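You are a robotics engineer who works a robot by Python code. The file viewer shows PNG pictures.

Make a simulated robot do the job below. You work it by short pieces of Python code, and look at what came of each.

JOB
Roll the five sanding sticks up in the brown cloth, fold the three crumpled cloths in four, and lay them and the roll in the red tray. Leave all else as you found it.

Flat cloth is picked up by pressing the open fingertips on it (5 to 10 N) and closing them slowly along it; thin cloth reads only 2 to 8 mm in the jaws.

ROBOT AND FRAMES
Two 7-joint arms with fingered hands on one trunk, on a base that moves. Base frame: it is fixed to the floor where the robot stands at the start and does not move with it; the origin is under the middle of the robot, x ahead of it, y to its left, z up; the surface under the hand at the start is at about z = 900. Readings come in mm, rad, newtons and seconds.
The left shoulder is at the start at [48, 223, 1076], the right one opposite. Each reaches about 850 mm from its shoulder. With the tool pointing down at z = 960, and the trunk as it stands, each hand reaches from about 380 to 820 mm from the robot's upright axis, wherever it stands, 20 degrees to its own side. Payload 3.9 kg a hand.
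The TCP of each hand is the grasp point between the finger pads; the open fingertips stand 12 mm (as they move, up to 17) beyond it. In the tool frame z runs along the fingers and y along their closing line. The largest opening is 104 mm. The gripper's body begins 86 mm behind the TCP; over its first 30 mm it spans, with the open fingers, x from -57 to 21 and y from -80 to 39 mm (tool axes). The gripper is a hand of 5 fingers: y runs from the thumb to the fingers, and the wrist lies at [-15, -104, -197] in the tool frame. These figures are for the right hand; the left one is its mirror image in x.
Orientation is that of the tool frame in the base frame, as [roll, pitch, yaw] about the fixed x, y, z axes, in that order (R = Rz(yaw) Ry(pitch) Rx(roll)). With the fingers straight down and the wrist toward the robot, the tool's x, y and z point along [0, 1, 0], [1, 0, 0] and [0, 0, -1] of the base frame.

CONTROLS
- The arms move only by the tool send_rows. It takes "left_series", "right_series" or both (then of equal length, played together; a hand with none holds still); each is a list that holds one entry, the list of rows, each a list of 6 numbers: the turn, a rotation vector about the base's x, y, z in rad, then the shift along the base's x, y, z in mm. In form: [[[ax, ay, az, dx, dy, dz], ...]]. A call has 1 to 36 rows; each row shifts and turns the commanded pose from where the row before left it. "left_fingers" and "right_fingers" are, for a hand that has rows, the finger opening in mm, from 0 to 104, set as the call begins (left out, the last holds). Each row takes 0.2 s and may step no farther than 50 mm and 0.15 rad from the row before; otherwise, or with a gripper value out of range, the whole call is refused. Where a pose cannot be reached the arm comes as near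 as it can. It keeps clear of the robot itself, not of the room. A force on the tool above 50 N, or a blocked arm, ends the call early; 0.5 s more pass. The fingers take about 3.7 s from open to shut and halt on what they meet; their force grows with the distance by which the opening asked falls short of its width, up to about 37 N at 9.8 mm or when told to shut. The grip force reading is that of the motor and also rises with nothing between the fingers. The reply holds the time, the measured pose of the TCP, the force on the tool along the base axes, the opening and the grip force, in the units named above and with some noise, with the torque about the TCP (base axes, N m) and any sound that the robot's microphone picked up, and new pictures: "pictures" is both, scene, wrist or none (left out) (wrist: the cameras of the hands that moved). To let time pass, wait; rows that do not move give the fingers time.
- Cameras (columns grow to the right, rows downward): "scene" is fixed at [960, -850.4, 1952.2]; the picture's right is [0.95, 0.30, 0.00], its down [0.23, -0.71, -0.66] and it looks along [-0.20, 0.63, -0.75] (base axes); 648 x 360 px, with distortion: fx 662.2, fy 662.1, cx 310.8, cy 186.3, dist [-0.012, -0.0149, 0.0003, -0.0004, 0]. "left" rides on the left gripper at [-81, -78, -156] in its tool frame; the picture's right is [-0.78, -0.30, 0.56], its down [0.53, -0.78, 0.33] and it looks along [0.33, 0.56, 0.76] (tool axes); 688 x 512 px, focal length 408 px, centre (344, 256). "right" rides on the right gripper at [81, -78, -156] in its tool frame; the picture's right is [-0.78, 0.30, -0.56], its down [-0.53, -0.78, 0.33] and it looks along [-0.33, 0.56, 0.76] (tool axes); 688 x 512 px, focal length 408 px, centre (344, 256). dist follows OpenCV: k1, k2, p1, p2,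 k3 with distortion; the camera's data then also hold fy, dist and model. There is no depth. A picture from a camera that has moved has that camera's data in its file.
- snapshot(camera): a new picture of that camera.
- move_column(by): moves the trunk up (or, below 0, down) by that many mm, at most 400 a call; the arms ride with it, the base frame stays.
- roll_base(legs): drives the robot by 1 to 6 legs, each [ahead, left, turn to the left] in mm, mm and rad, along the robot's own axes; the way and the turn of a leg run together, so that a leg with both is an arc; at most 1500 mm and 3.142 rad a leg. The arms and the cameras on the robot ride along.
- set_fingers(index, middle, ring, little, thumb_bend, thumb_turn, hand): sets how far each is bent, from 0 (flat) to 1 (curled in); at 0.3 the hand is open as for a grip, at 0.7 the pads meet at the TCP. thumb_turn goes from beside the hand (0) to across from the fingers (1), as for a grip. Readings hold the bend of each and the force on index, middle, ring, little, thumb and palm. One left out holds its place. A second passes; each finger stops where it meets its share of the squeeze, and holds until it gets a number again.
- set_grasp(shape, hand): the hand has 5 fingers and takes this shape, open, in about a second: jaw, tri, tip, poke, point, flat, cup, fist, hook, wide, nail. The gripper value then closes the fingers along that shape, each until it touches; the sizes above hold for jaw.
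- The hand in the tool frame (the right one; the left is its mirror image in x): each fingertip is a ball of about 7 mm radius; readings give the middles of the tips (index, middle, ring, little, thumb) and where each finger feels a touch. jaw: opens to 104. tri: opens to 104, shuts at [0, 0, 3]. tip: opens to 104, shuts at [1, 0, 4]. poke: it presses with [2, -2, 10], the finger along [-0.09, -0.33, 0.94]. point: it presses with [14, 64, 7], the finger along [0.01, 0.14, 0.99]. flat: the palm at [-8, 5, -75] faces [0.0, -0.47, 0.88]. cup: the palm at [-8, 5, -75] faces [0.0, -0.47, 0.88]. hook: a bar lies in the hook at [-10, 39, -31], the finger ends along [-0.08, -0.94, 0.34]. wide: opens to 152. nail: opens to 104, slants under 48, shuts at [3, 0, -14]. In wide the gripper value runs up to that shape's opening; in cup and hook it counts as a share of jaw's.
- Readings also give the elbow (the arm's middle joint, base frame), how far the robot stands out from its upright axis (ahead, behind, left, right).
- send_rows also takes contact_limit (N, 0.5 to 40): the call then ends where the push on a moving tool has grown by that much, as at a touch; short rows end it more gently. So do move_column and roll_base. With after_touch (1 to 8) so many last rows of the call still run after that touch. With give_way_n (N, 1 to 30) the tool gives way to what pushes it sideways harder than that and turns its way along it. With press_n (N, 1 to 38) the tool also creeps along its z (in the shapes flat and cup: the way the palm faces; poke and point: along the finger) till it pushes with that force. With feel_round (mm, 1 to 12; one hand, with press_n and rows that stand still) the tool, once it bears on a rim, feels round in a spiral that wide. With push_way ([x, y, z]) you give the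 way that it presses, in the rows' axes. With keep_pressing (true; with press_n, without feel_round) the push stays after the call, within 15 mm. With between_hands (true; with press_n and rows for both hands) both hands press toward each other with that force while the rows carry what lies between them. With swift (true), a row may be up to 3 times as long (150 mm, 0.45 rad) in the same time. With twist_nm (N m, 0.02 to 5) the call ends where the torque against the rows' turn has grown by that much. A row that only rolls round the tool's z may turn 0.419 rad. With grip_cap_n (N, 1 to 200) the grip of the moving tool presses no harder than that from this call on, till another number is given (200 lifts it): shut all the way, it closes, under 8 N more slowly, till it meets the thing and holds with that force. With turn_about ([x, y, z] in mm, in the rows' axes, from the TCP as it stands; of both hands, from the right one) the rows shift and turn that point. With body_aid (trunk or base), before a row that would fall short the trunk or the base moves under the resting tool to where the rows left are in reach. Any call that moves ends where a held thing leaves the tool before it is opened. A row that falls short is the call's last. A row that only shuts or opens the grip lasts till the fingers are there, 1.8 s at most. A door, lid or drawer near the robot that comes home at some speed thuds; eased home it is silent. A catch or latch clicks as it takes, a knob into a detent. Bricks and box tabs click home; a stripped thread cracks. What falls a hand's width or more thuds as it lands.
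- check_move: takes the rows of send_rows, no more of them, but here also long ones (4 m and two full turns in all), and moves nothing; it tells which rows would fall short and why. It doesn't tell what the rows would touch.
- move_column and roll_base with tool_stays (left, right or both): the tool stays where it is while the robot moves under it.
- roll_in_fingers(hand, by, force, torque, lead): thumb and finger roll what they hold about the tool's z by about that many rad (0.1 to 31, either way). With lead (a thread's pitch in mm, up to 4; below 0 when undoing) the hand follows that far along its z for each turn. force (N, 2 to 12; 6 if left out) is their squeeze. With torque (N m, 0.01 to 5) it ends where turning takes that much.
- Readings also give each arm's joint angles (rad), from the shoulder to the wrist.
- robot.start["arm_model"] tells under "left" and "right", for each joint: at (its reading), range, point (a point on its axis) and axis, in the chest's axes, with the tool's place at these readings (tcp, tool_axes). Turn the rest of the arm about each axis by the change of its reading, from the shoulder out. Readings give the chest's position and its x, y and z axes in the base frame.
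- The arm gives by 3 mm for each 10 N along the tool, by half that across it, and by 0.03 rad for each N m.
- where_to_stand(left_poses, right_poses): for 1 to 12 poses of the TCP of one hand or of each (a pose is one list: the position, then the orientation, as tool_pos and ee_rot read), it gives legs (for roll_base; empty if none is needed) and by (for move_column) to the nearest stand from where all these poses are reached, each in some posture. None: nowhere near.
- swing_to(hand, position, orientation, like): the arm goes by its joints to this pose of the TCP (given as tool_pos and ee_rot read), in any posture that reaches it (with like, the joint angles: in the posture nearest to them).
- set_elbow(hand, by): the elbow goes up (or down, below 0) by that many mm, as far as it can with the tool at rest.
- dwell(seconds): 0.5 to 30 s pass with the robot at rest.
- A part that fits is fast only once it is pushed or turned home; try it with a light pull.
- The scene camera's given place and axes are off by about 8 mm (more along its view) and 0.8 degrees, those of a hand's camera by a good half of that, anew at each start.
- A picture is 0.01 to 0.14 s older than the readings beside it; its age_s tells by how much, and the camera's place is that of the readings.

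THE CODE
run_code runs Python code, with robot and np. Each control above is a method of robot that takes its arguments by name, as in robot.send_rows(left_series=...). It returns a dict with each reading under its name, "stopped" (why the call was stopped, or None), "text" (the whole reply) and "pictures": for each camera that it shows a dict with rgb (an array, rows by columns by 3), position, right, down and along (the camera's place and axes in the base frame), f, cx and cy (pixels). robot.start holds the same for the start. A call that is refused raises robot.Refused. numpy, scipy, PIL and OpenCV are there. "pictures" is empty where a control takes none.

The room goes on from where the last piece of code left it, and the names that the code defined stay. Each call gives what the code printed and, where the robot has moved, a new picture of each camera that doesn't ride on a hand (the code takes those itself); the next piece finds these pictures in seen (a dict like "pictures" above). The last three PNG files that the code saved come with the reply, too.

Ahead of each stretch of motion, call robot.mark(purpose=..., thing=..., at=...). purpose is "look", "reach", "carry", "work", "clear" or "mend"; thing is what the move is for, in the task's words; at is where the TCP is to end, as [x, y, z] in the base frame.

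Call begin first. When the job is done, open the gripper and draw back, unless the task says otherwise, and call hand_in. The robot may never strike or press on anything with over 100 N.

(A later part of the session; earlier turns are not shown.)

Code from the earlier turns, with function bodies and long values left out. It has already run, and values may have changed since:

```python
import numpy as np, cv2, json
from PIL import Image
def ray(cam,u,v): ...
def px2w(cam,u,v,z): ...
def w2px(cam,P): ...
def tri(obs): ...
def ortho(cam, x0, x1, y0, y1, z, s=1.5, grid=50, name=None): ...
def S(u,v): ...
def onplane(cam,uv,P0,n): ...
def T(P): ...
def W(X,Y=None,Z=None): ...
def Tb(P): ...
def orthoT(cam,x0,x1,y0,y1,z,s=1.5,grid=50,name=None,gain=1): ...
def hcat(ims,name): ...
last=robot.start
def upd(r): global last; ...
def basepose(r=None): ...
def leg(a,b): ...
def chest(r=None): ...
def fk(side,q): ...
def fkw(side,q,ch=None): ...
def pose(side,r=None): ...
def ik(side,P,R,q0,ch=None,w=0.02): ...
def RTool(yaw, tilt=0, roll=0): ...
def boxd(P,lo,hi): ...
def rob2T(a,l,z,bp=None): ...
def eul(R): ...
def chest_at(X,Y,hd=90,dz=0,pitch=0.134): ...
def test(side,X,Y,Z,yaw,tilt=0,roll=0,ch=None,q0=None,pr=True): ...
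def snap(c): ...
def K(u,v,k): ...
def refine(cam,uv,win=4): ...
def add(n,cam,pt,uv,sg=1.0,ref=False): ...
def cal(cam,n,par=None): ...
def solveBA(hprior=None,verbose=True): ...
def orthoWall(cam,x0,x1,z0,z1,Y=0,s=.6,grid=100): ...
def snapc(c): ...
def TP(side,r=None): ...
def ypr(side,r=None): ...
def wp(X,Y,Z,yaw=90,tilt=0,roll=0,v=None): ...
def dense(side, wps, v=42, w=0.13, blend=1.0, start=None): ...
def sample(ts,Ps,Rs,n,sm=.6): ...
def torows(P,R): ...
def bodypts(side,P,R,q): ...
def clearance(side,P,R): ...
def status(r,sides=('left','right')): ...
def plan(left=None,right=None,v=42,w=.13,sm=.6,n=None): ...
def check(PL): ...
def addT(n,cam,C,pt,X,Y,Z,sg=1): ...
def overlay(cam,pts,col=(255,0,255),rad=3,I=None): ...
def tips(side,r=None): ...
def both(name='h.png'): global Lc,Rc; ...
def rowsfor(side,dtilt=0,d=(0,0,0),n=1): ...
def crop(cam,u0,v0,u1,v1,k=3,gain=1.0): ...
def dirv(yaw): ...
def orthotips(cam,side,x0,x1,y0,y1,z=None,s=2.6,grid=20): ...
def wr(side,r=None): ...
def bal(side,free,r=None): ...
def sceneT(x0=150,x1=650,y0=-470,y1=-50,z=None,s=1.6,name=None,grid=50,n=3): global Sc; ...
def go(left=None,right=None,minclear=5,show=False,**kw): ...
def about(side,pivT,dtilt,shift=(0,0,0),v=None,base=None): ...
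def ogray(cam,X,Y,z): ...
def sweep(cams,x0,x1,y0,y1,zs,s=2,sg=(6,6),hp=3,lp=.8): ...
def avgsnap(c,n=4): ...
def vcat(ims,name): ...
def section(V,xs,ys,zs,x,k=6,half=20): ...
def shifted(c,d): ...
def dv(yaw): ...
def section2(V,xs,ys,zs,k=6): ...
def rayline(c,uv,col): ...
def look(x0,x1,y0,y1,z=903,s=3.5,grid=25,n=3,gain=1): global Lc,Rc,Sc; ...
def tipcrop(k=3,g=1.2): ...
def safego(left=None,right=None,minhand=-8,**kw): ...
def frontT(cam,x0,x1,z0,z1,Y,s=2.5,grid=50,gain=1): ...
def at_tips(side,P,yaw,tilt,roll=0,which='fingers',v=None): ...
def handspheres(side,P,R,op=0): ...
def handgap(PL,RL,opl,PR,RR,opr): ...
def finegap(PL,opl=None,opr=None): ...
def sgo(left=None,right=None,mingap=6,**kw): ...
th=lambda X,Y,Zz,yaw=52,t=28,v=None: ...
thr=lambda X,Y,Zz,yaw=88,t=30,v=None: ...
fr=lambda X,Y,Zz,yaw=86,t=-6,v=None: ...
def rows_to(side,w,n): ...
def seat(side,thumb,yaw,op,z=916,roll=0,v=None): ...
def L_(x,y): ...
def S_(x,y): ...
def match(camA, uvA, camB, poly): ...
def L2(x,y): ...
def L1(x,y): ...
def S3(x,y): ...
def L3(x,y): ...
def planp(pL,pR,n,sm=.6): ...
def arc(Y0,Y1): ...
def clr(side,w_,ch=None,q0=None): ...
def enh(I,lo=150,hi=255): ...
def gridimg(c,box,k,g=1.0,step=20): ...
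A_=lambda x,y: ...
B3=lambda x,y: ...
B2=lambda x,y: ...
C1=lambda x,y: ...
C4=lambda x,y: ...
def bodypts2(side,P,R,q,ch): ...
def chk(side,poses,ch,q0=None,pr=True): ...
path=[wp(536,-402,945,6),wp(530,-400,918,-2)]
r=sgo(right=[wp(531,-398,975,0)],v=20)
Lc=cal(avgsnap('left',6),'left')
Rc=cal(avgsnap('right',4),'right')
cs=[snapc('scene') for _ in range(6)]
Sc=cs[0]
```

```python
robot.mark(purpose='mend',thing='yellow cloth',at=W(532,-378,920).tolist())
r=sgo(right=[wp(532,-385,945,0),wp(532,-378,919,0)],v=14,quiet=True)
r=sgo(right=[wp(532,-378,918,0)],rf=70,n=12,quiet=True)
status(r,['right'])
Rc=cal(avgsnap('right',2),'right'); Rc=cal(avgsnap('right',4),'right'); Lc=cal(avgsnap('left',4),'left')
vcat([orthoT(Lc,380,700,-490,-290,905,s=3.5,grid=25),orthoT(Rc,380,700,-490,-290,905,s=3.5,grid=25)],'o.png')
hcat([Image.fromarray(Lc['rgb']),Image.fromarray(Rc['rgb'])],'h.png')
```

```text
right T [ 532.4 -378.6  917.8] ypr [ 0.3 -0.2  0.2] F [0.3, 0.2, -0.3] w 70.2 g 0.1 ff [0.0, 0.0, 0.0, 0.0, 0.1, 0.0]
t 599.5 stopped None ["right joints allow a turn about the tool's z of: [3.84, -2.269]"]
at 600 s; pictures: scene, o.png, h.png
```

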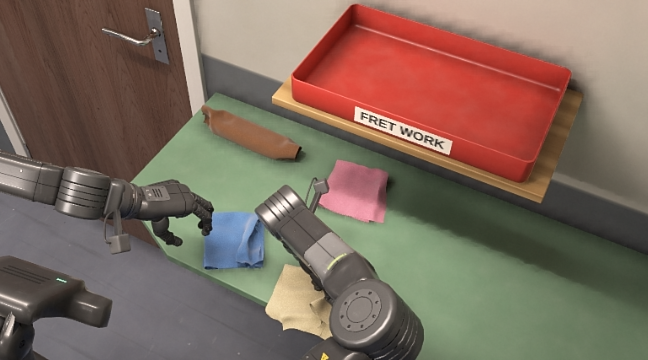

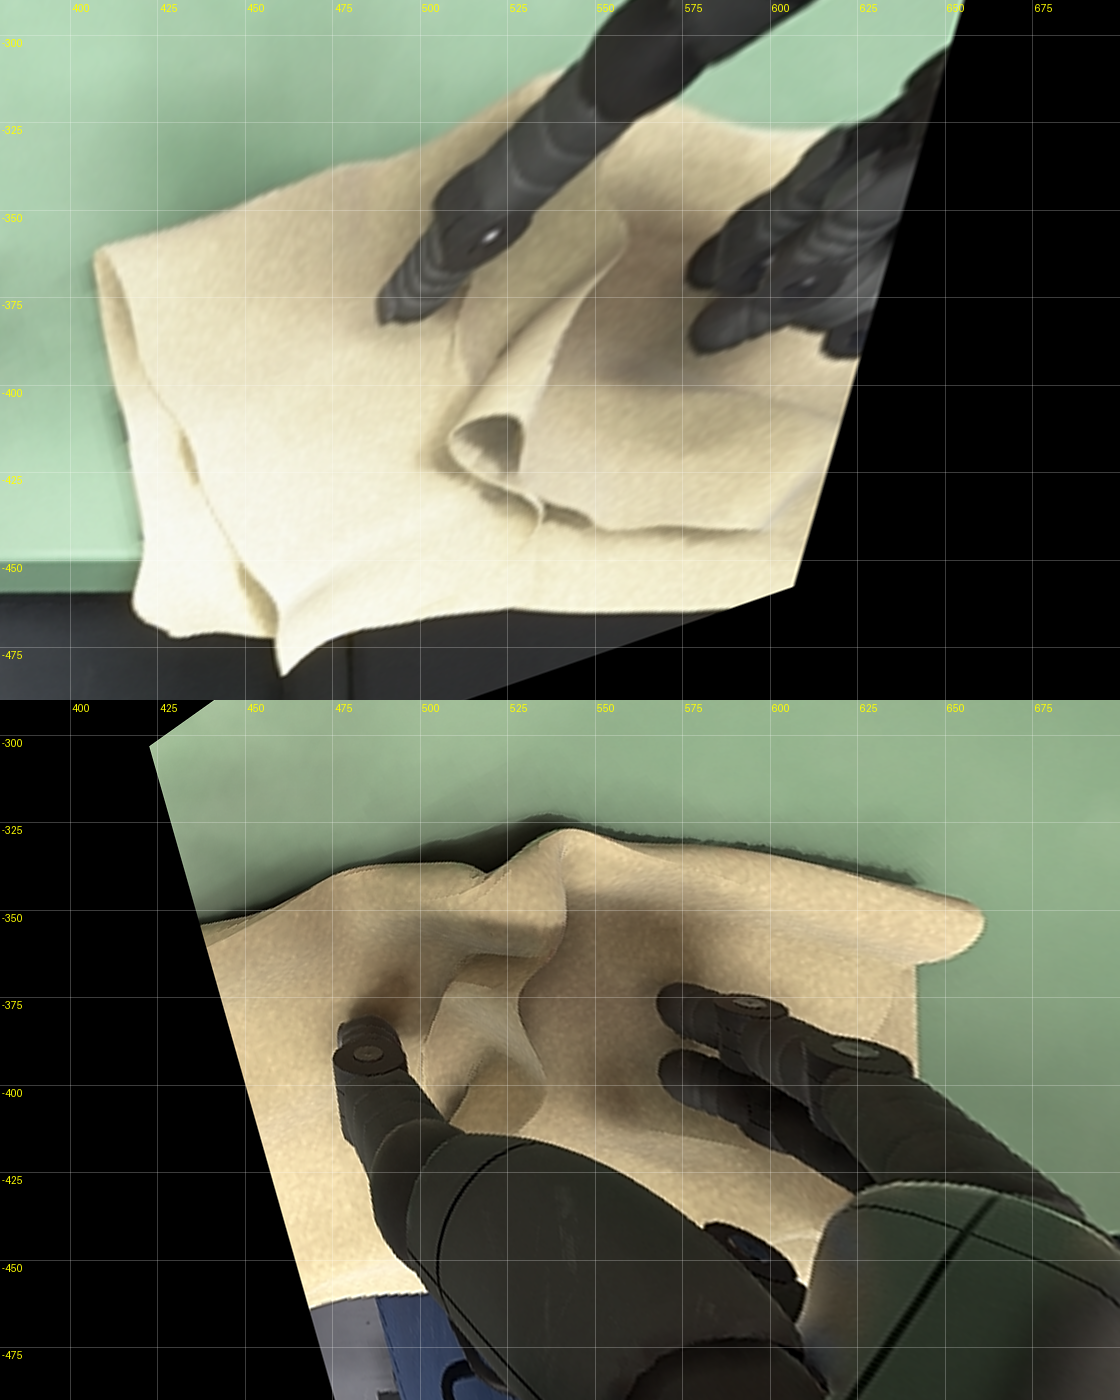

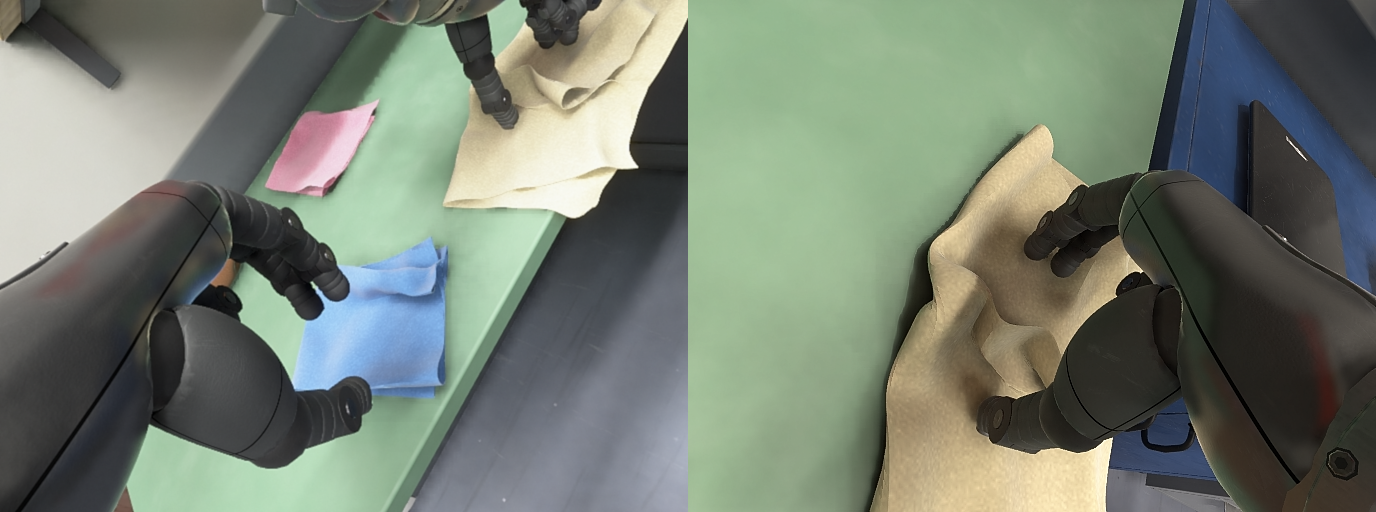

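```python
pL=[wp(360,-410,985,72,6,-4),wp(426,-362,950,88,2,-6)]; pR=[wp(534,-378,952,2),wp(590,-365,960,50,0,3),wp(630,-352,955,92,2,6)]
go(left=pL,right=pR,dry=True)
robot.mark(purpose='mend',thing='yellow cloth',at=W(630,-352,916).tolist())
r=sgo(left=pL,right=pR,lf=32,rf=36,v=32,w=.13)
Rc=cal(avgsnap('right',2),'right')
look(380,700,-490,-290,z=905,s=3.5,n=4)
sceneT(380,700,-490,-290,z=905,s=3.5,name='s.png',grid=25,n=6);
```

```text
left rows 16 near {} ikerr 0.0 q [ 2.12  0.11 -1.86  1.62 -1.87  1.17 -1.51]
right rows 16 near {} ikerr 0.0 q [ 2.32  1.11 -2.13  1.89 -1.74  0.92 -2.29]
hands apart (8, 'cam', 'cam', 12)
every row is in reach
left fingertips at the last pose, as now bent (base frame): [[738.0, -165.0, 949.0], [721.0, -161.0, 947.0], [692.0, -188.0, 1002.0], [680.0, -188.0, 1007.0], [719.0, -211.0, 946.0]]
right fingertips at the last pose, as now bent (base frame): [[923.0, -171.0, 954.0], [941.0, -174.0, 952.0], [955.0, -228.0, 1008.0], [967.0, -231.0, 1013.0], [919.0, -257.0, 951.0]]
left T [ 426.7 -362.1  950.1] ypr [87.9  1.8 -6.1] F [-1.0, 0.8, -0.6] w 31.2 g 0.0 ff [0.0, 0.0, 0.0, 0.1, 0.0, 0.1]
right T [ 630.9 -351.3  955.4] ypr [91.8  2.   5.6] F [0.0, 0.2, -0.2] w 35.5 g 0.0 ff [0.0, 0.0, 0.0, 0.0, 0.0, 0.1]
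t 603.9 stopped None ["left joints allow a turn about the tool's z of: [1.047, -1.396]", "right joints allow a turn about the tool's z of: [5.76, -0.349]"]
at 604 s; pictures: scene, h.png, o.png, s.png
```

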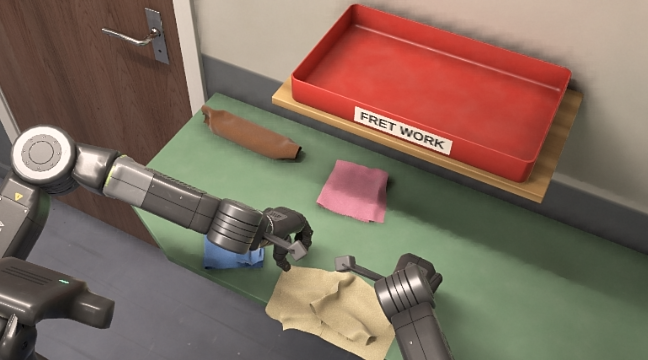

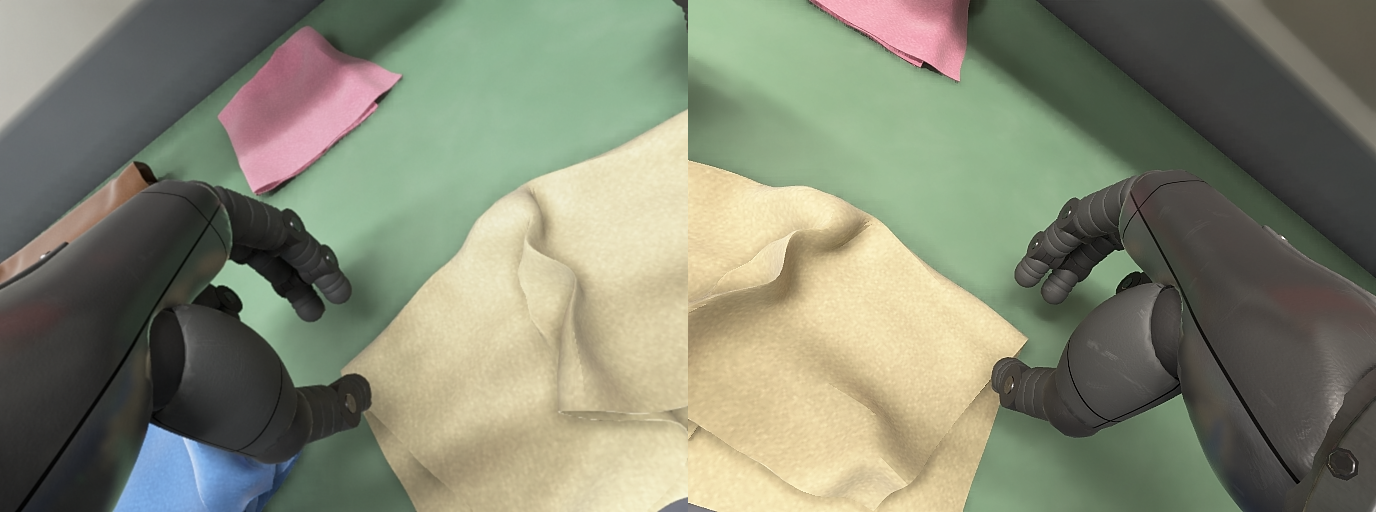

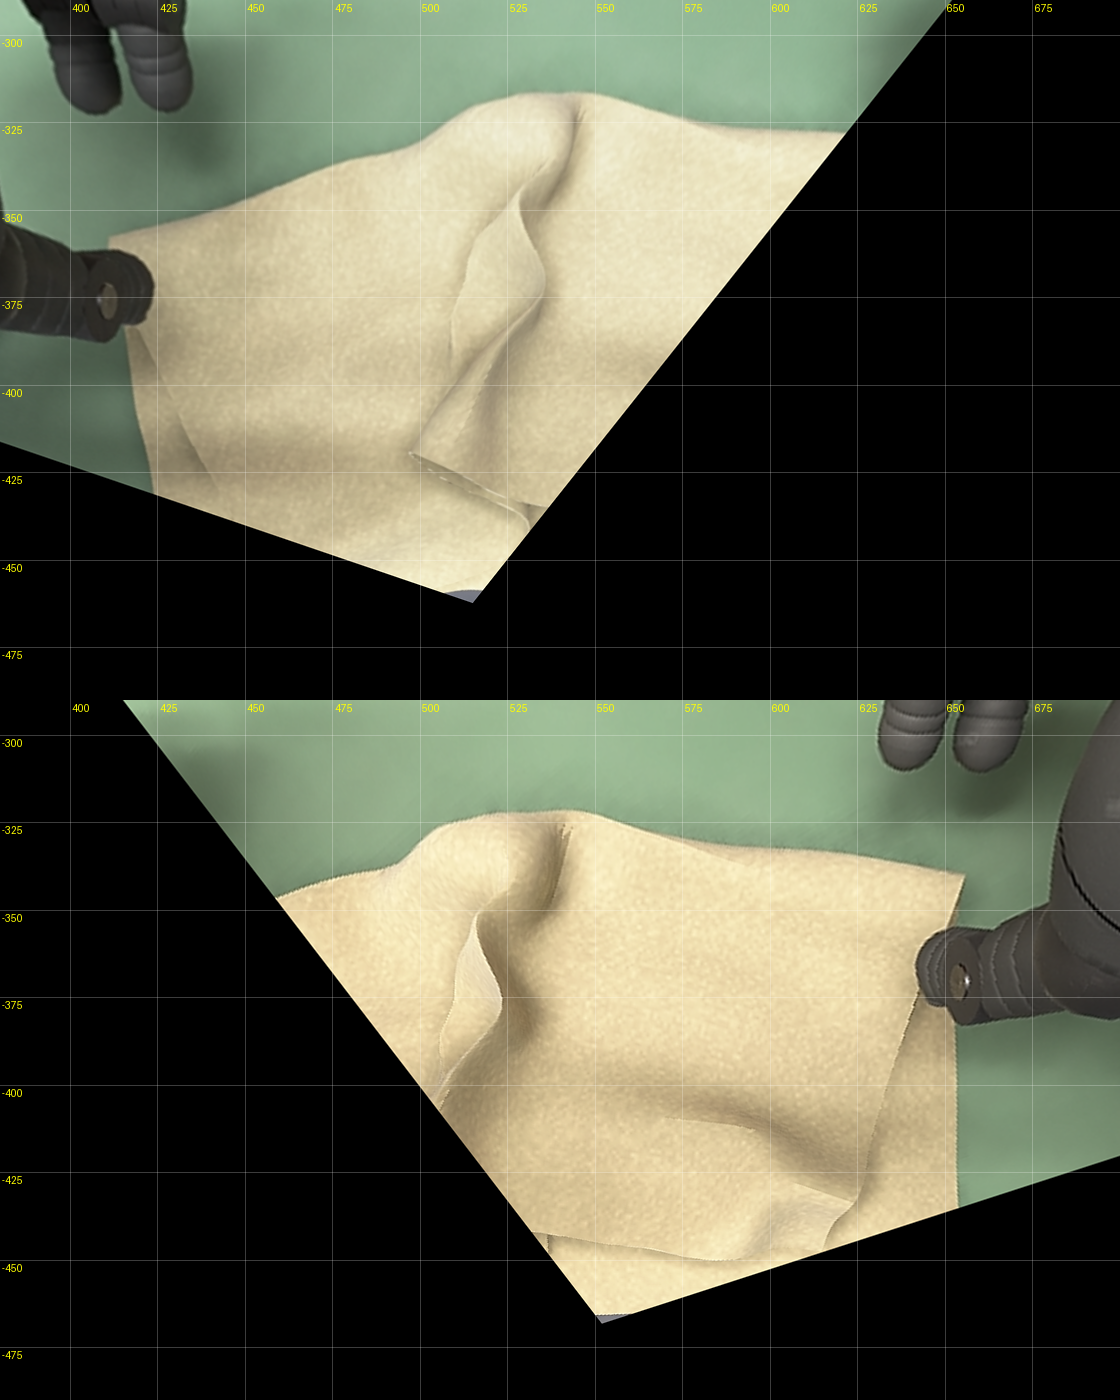

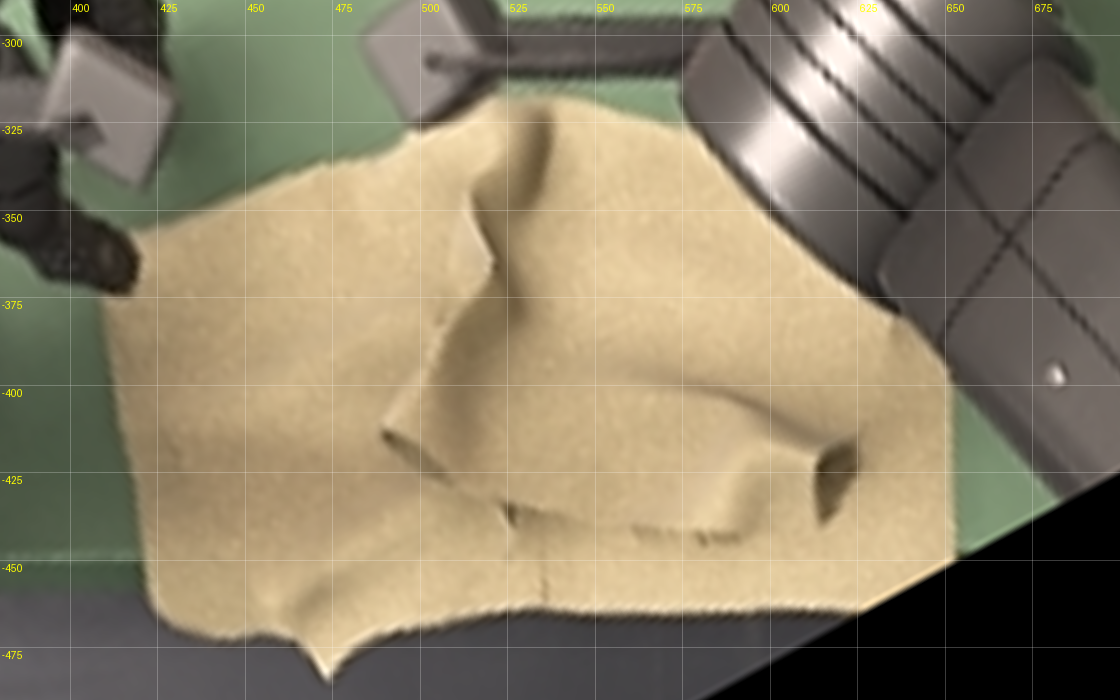

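```python
pL=[wp(455,-410,948,84,-2,-16),wp(467,-427,920,84,-3,-19)]; pR=[wp(612,-392,950,95,-2,15),wp(603,-402,920,96,-3,18)]
go(left=pL,right=pR,dry=True)
robot.mark(purpose='mend',thing='yellow cloth',at=W(467,-427,915).tolist())
r=sgo(left=pL,right=pR,lf=14,rf=14,v=16,w=.09,quiet=True)
r=upd(robot.send_rows(left_series=[[[0.]*6]*4],right_series=[[[0.]*6]*4],press_n=5,push_way=[0,0,-1])); status(r)
print(Tb(tips('left')).round(1)[[0,1,4]],Tb(tips('right')).round(1)[[0,1,4]])
look(380,700,-490,-290,z=905,s=3.5,n=2)
```

```text
left rows 5 near {} ikerr 0.0 q [ 2.02  0.16 -1.81  1.81 -1.97  1.05 -1.29]
right rows 5 near {'wallbox': (39, 'elbow', 5)} ikerr 0.0 q [ 2.25  1.23 -2.12  1.99 -1.58  0.83 -2.36]
hands apart (20, 'cam', 'cam', 0)
every row is in reach
left fingertips at the last pose, as now bent (base frame): [[767.0, -238.0, 919.0], [751.0, -234.0, 912.0], [710.0, -250.0, 964.0], [698.0, -247.0, 967.0], [745.0, -281.0, 918.0]]
right fingertips at the last pose, as now bent (base frame): [[882.0, -233.0, 917.0], [899.0, -235.0, 912.0], [930.0, -267.0, 964.0], [943.0, -269.0, 967.0], [886.0, -285.0, 918.0]]
left T [ 466.9 -426.9  914.8] ypr [ 84.1  -2.6 -19. ] F [0.5, 1.7, 5.9] w 13.5 g 0.1 ff [0.0, 0.7, 0.1, 0.1, 0.0, 0.1]
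right T [ 602.5 -402.1  915.2] ypr [95.8 -2.8 18.1] F [0.4, 1.2, 4.3] w 13.5 g 0.1 ff [0.0, 0.8, 0.0, 0.1, 0.0, 0.1]
t 607.0 stopped None ["left joints allow a turn about the tool's z of: [0.873, -5.934]", "right joints allow a turn about the tool's z of: [5.76, -0.349]"]
[[ 478.  -413.4  913.4]
 [ 460.5 -413.2  908.1]
 [ 466.1 -442.6  912.8]] [[ 591.8 -390.   913.7]
 [ 608.5 -388.2  909.3]
 [ 603.4 -416.8  913.2]]
at 607 s; pictures: scene, h.png, o.png
```

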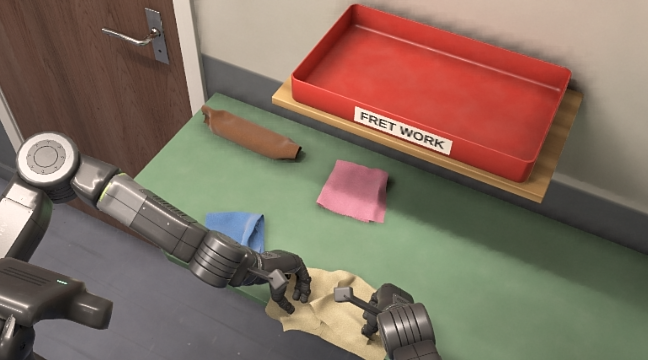

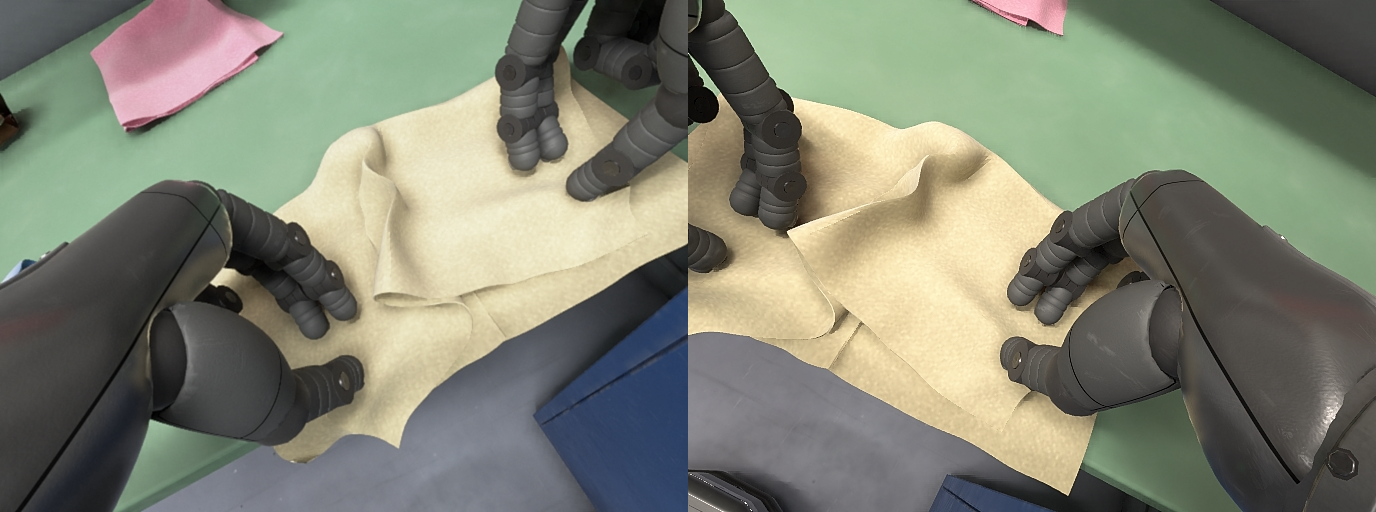

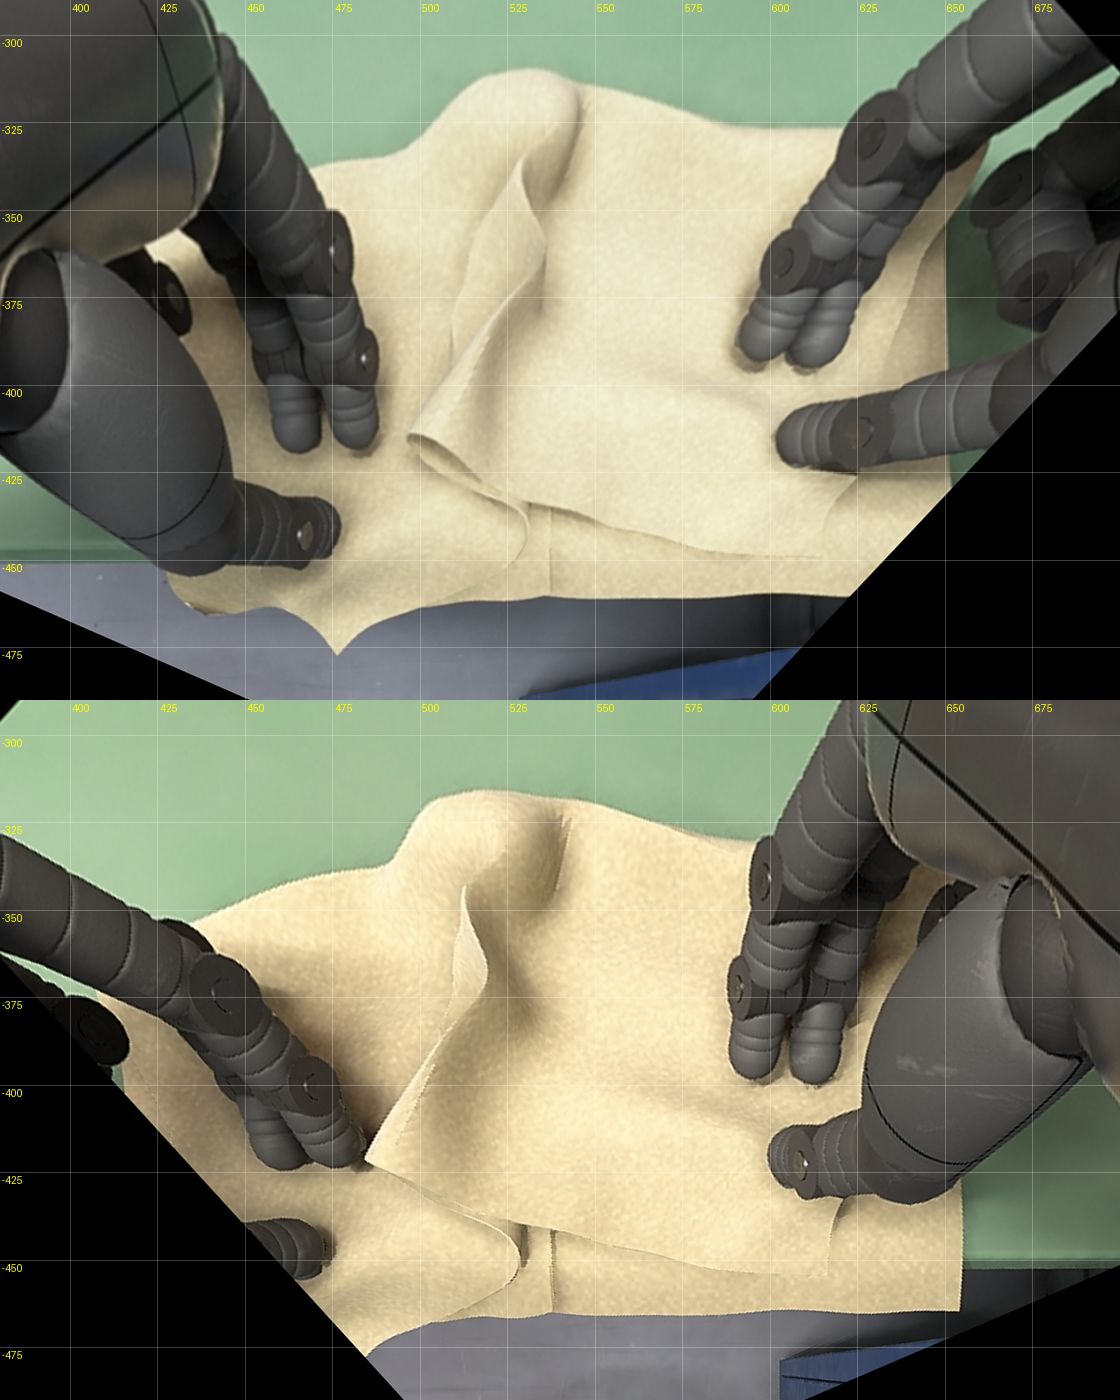

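```python
status(last)
look(380,700,-520,-300,z=903,s=3.5)
sceneT(150,750,-520,-30,s=1.8,name='s.png')
print(Tb(tips('left')).round(),Tb(tips('right')).round())
```

```text
left T [ 466.9 -426.9  914.8] ypr [ 84.1  -2.6 -19. ] F [0.5, 1.7, 5.9] w 13.5 g 0.1 ff [0.0, 0.7, 0.1, 0.1, 0.0, 0.1]
right T [ 602.5 -402.1  915.2] ypr [95.8 -2.8 18.1] F [0.4, 1.2, 4.3] w 13.5 g 0.1 ff [0.0, 0.8, 0.0, 0.1, 0.0, 0.1]
t 607.0 stopped None ["left joints allow a turn about the tool's z of: [0.873, -5.934]", "right joints allow a turn about the tool's z of: [5.76, -0.349]"]
[[ 478. -413.  913.]
 [ 461. -413.  908.]
 [ 425. -427.  959.]
 [ 412. -428.  962.]
 [ 466. -443.  913.]] [[ 592. -390.  914.]
 [ 608. -388.  909.]
 [ 644. -402.  960.]
 [ 657. -402.  963.]
 [ 603. -417.  913.]]
at 607 s; pictures: h.png, o.png, s.png
```

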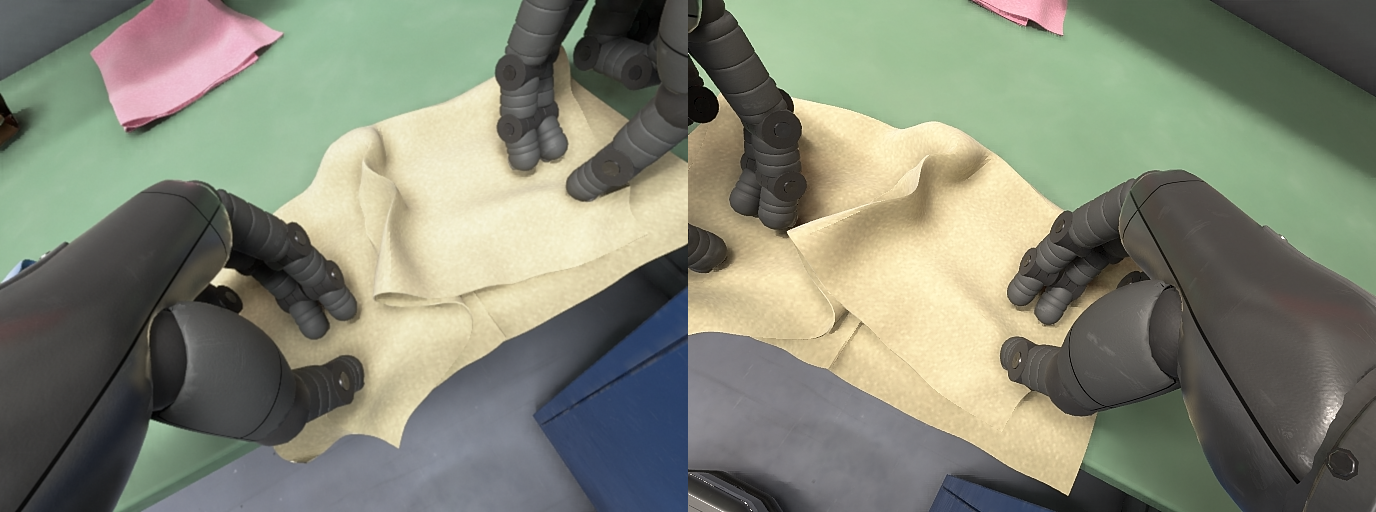

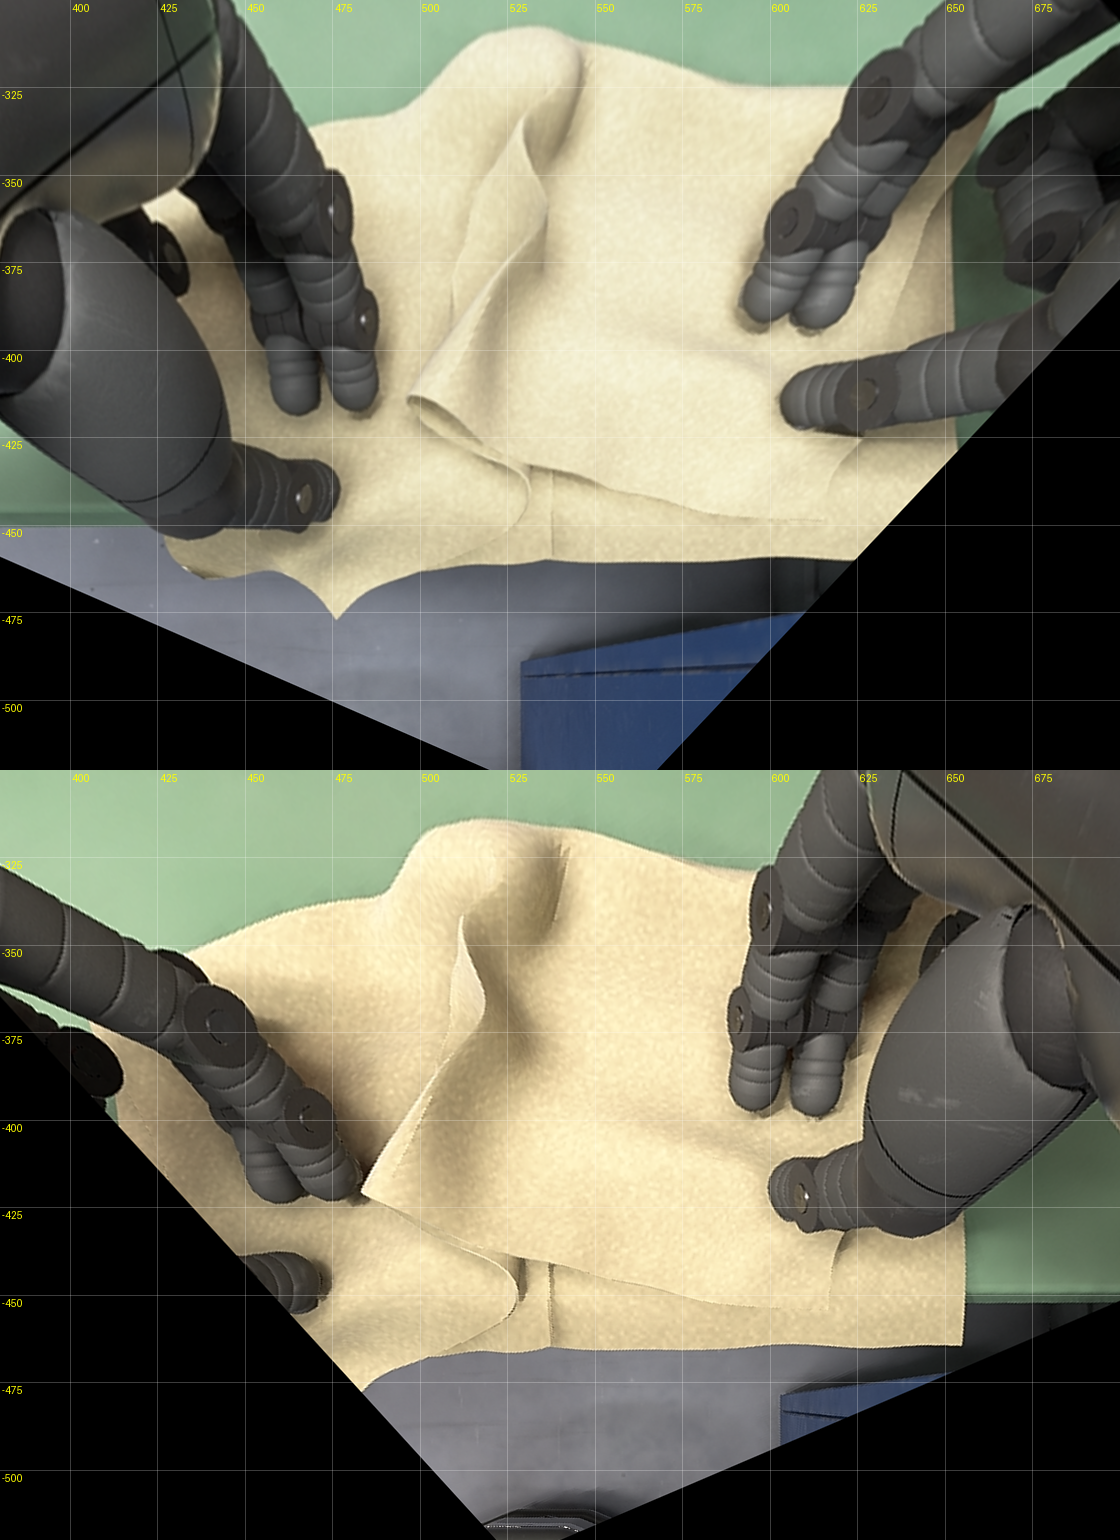

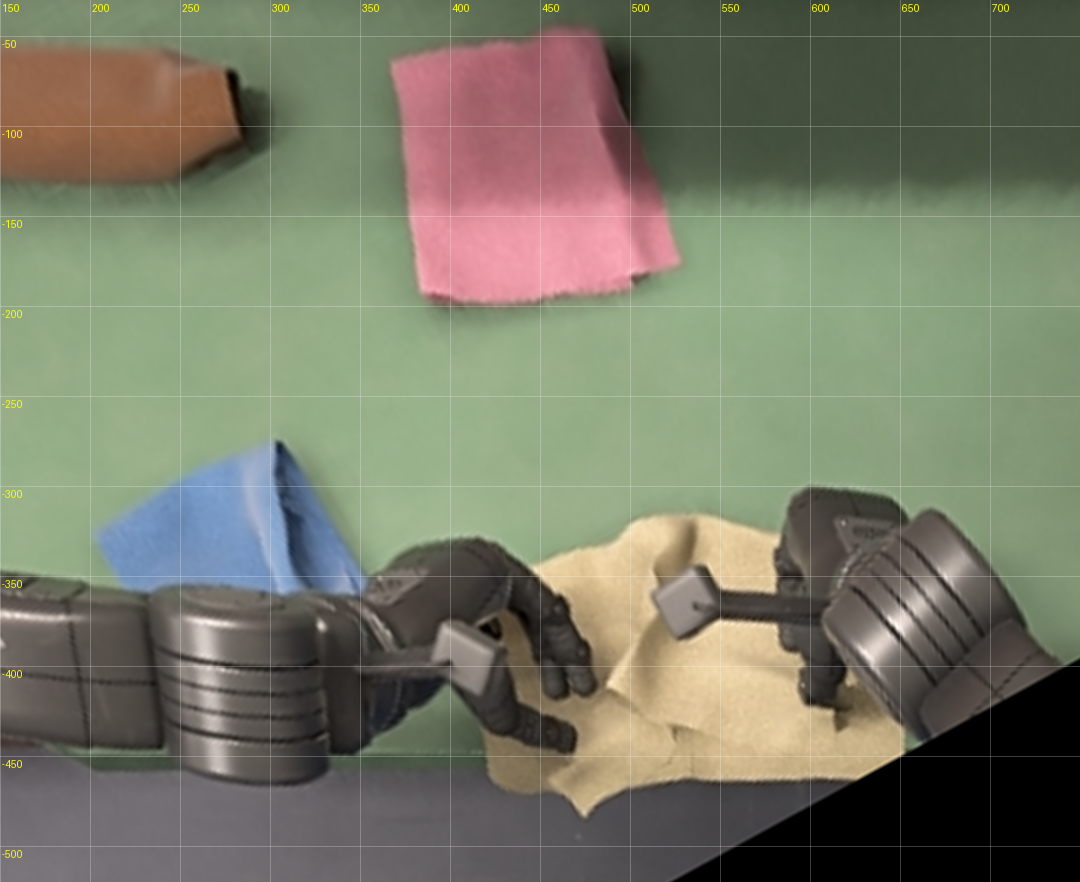

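```python
robot.mark(purpose='work',thing='yellow cloth',at=W(627,-393,915).tolist())
n=8
r=upd(robot.send_rows(left_series=[rowsfor('left',0,(-25,12,0),n)],right_series=[rowsfor('right',0,(25,8,0),n)],press_n=4,push_way=[0,0,-1]))
status(r)
look(370,700,-520,-300,z=903,s=3.5)
```

```text
left T [ 442.8 -415.4  916.5] ypr [ 83.9  -2.7 -19. ] F [1.0, -1.0, 5.2] w 12.9 g 0.1 ff [0.0, 1.8, 0.0, 0.0, 0.1, 0.0]
right T [ 627.1 -394.8  916.4] ypr [96.  -2.6 18.2] F [-1.7, 0.0, 4.4] w 13.3 g 0.2 ff [0.0, 1.4, 0.0, 0.0, 0.1, 0.0]
t 609.1 stopped None ["left joints allow a turn about the tool's z of: [0.698, -5.934]", "right joints allow a turn about the tool's z of: [5.934, -0.175]"]
at 610 s; pictures: scene, h.png, o.png
```

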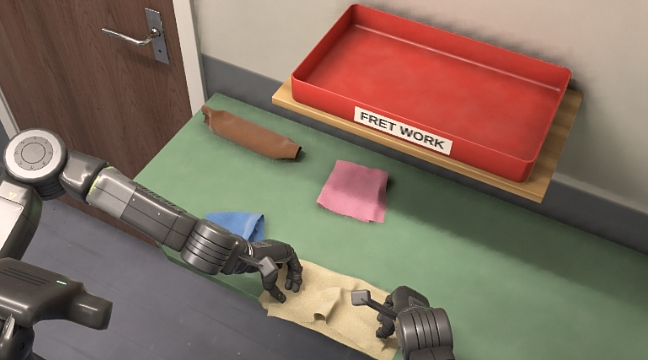

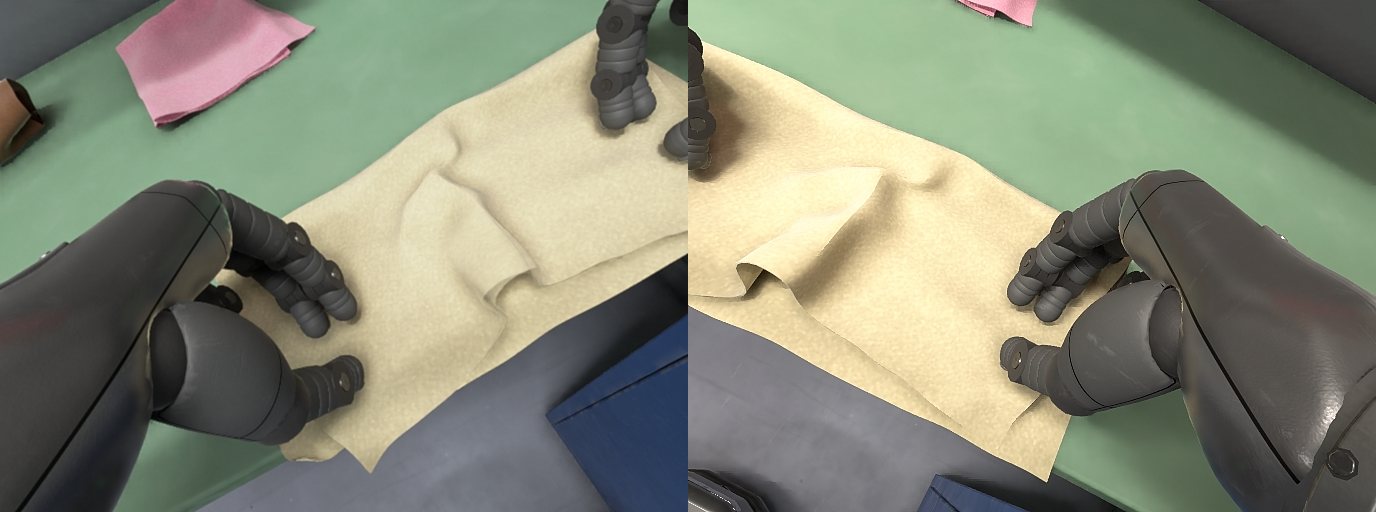

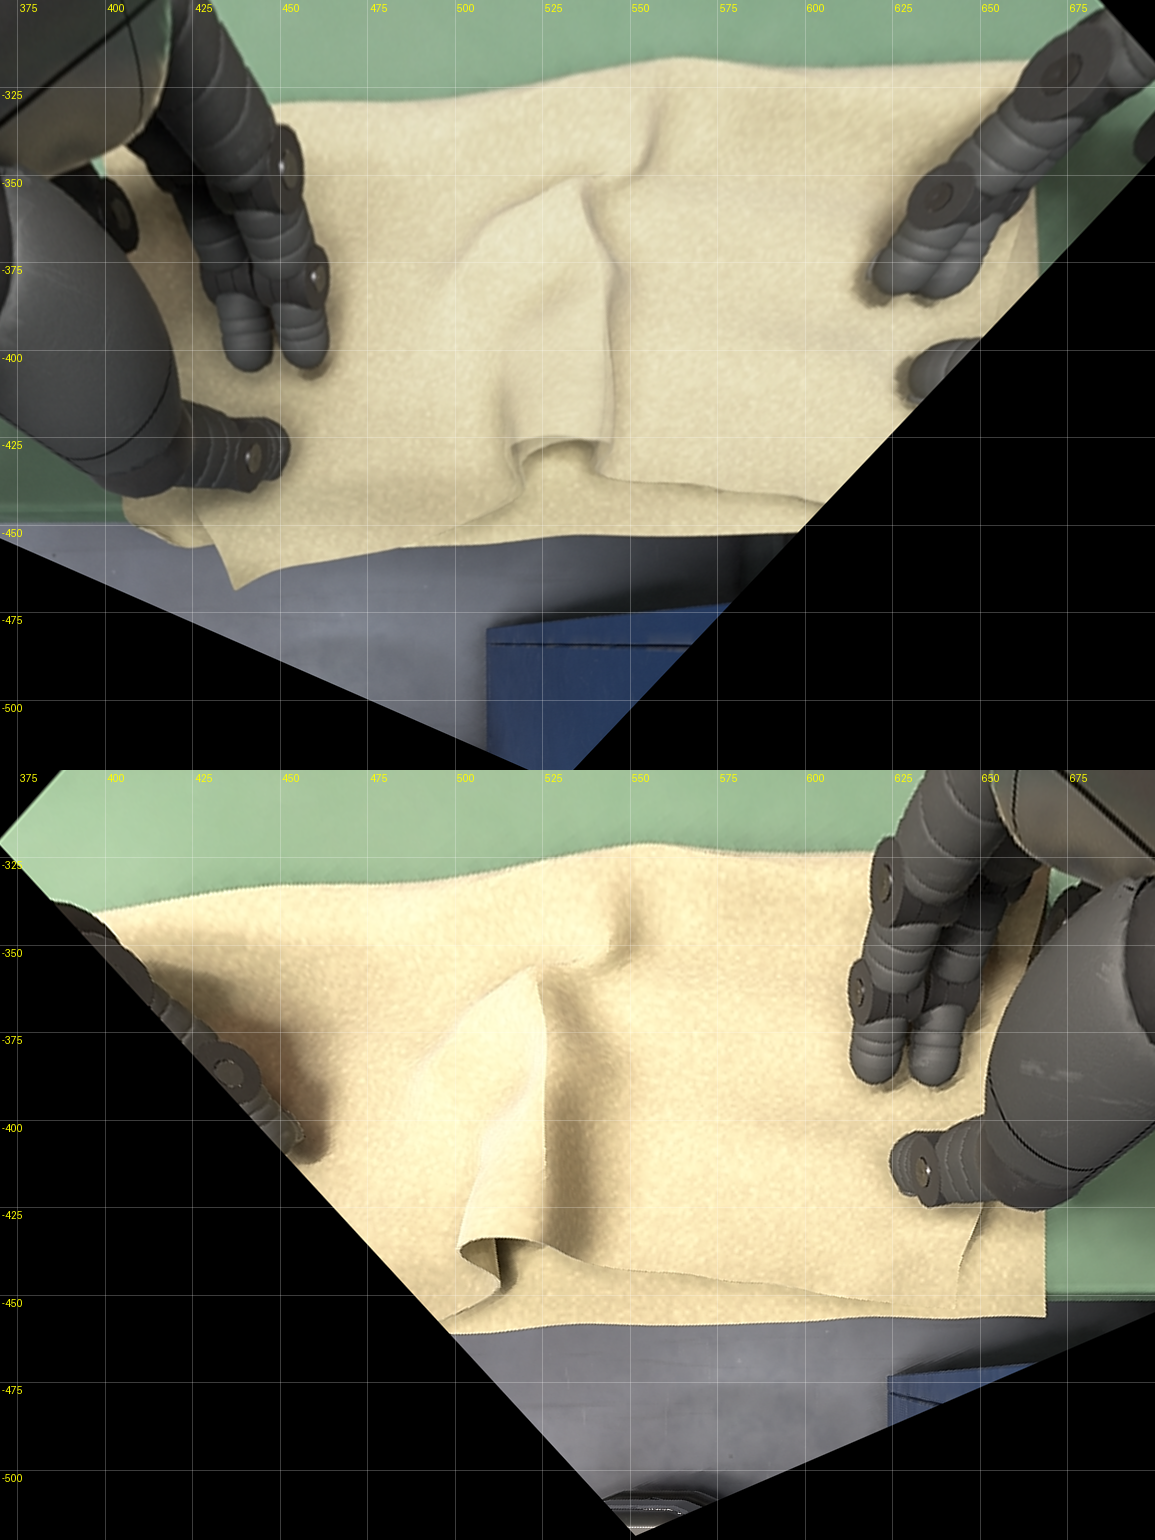

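```python
robot.mark(purpose='work',thing='yellow cloth',at=W(648,-380,915).tolist())
n=8
r=upd(robot.send_rows(left_series=[rowsfor('left',0,(-26,20,0),n)],right_series=[rowsfor('right',0,(21,14,0),n)],press_n=4,push_way=[0,0,-1]))
status(r)
look(370,700,-500,-280,z=903,s=3.5)
```

```text
left T [ 417.3 -395.9  916.5] ypr [ 83.8  -2.8 -19. ] F [2.5, -0.7, 4.0] w 13.2 g 0.1 ff [0.0, 0.0, 0.1, 0.1, 0.0, 0.1]
right T [ 647.  -381.1  916.5] ypr [96.2 -2.6 18.3] F [-4.4, -0.2, 4.6] w 13.0 g 0.1 ff [0.1, 0.0, 0.0, 0.0, 0.0, 0.0]
t 611.6 stopped None ["left joints allow a turn about the tool's z of: [0.698, -6.109]", "right joints allow a turn about the tool's z of: [3.142, -0.175]"]
at 612 s; pictures: scene, h.png, o.png
```

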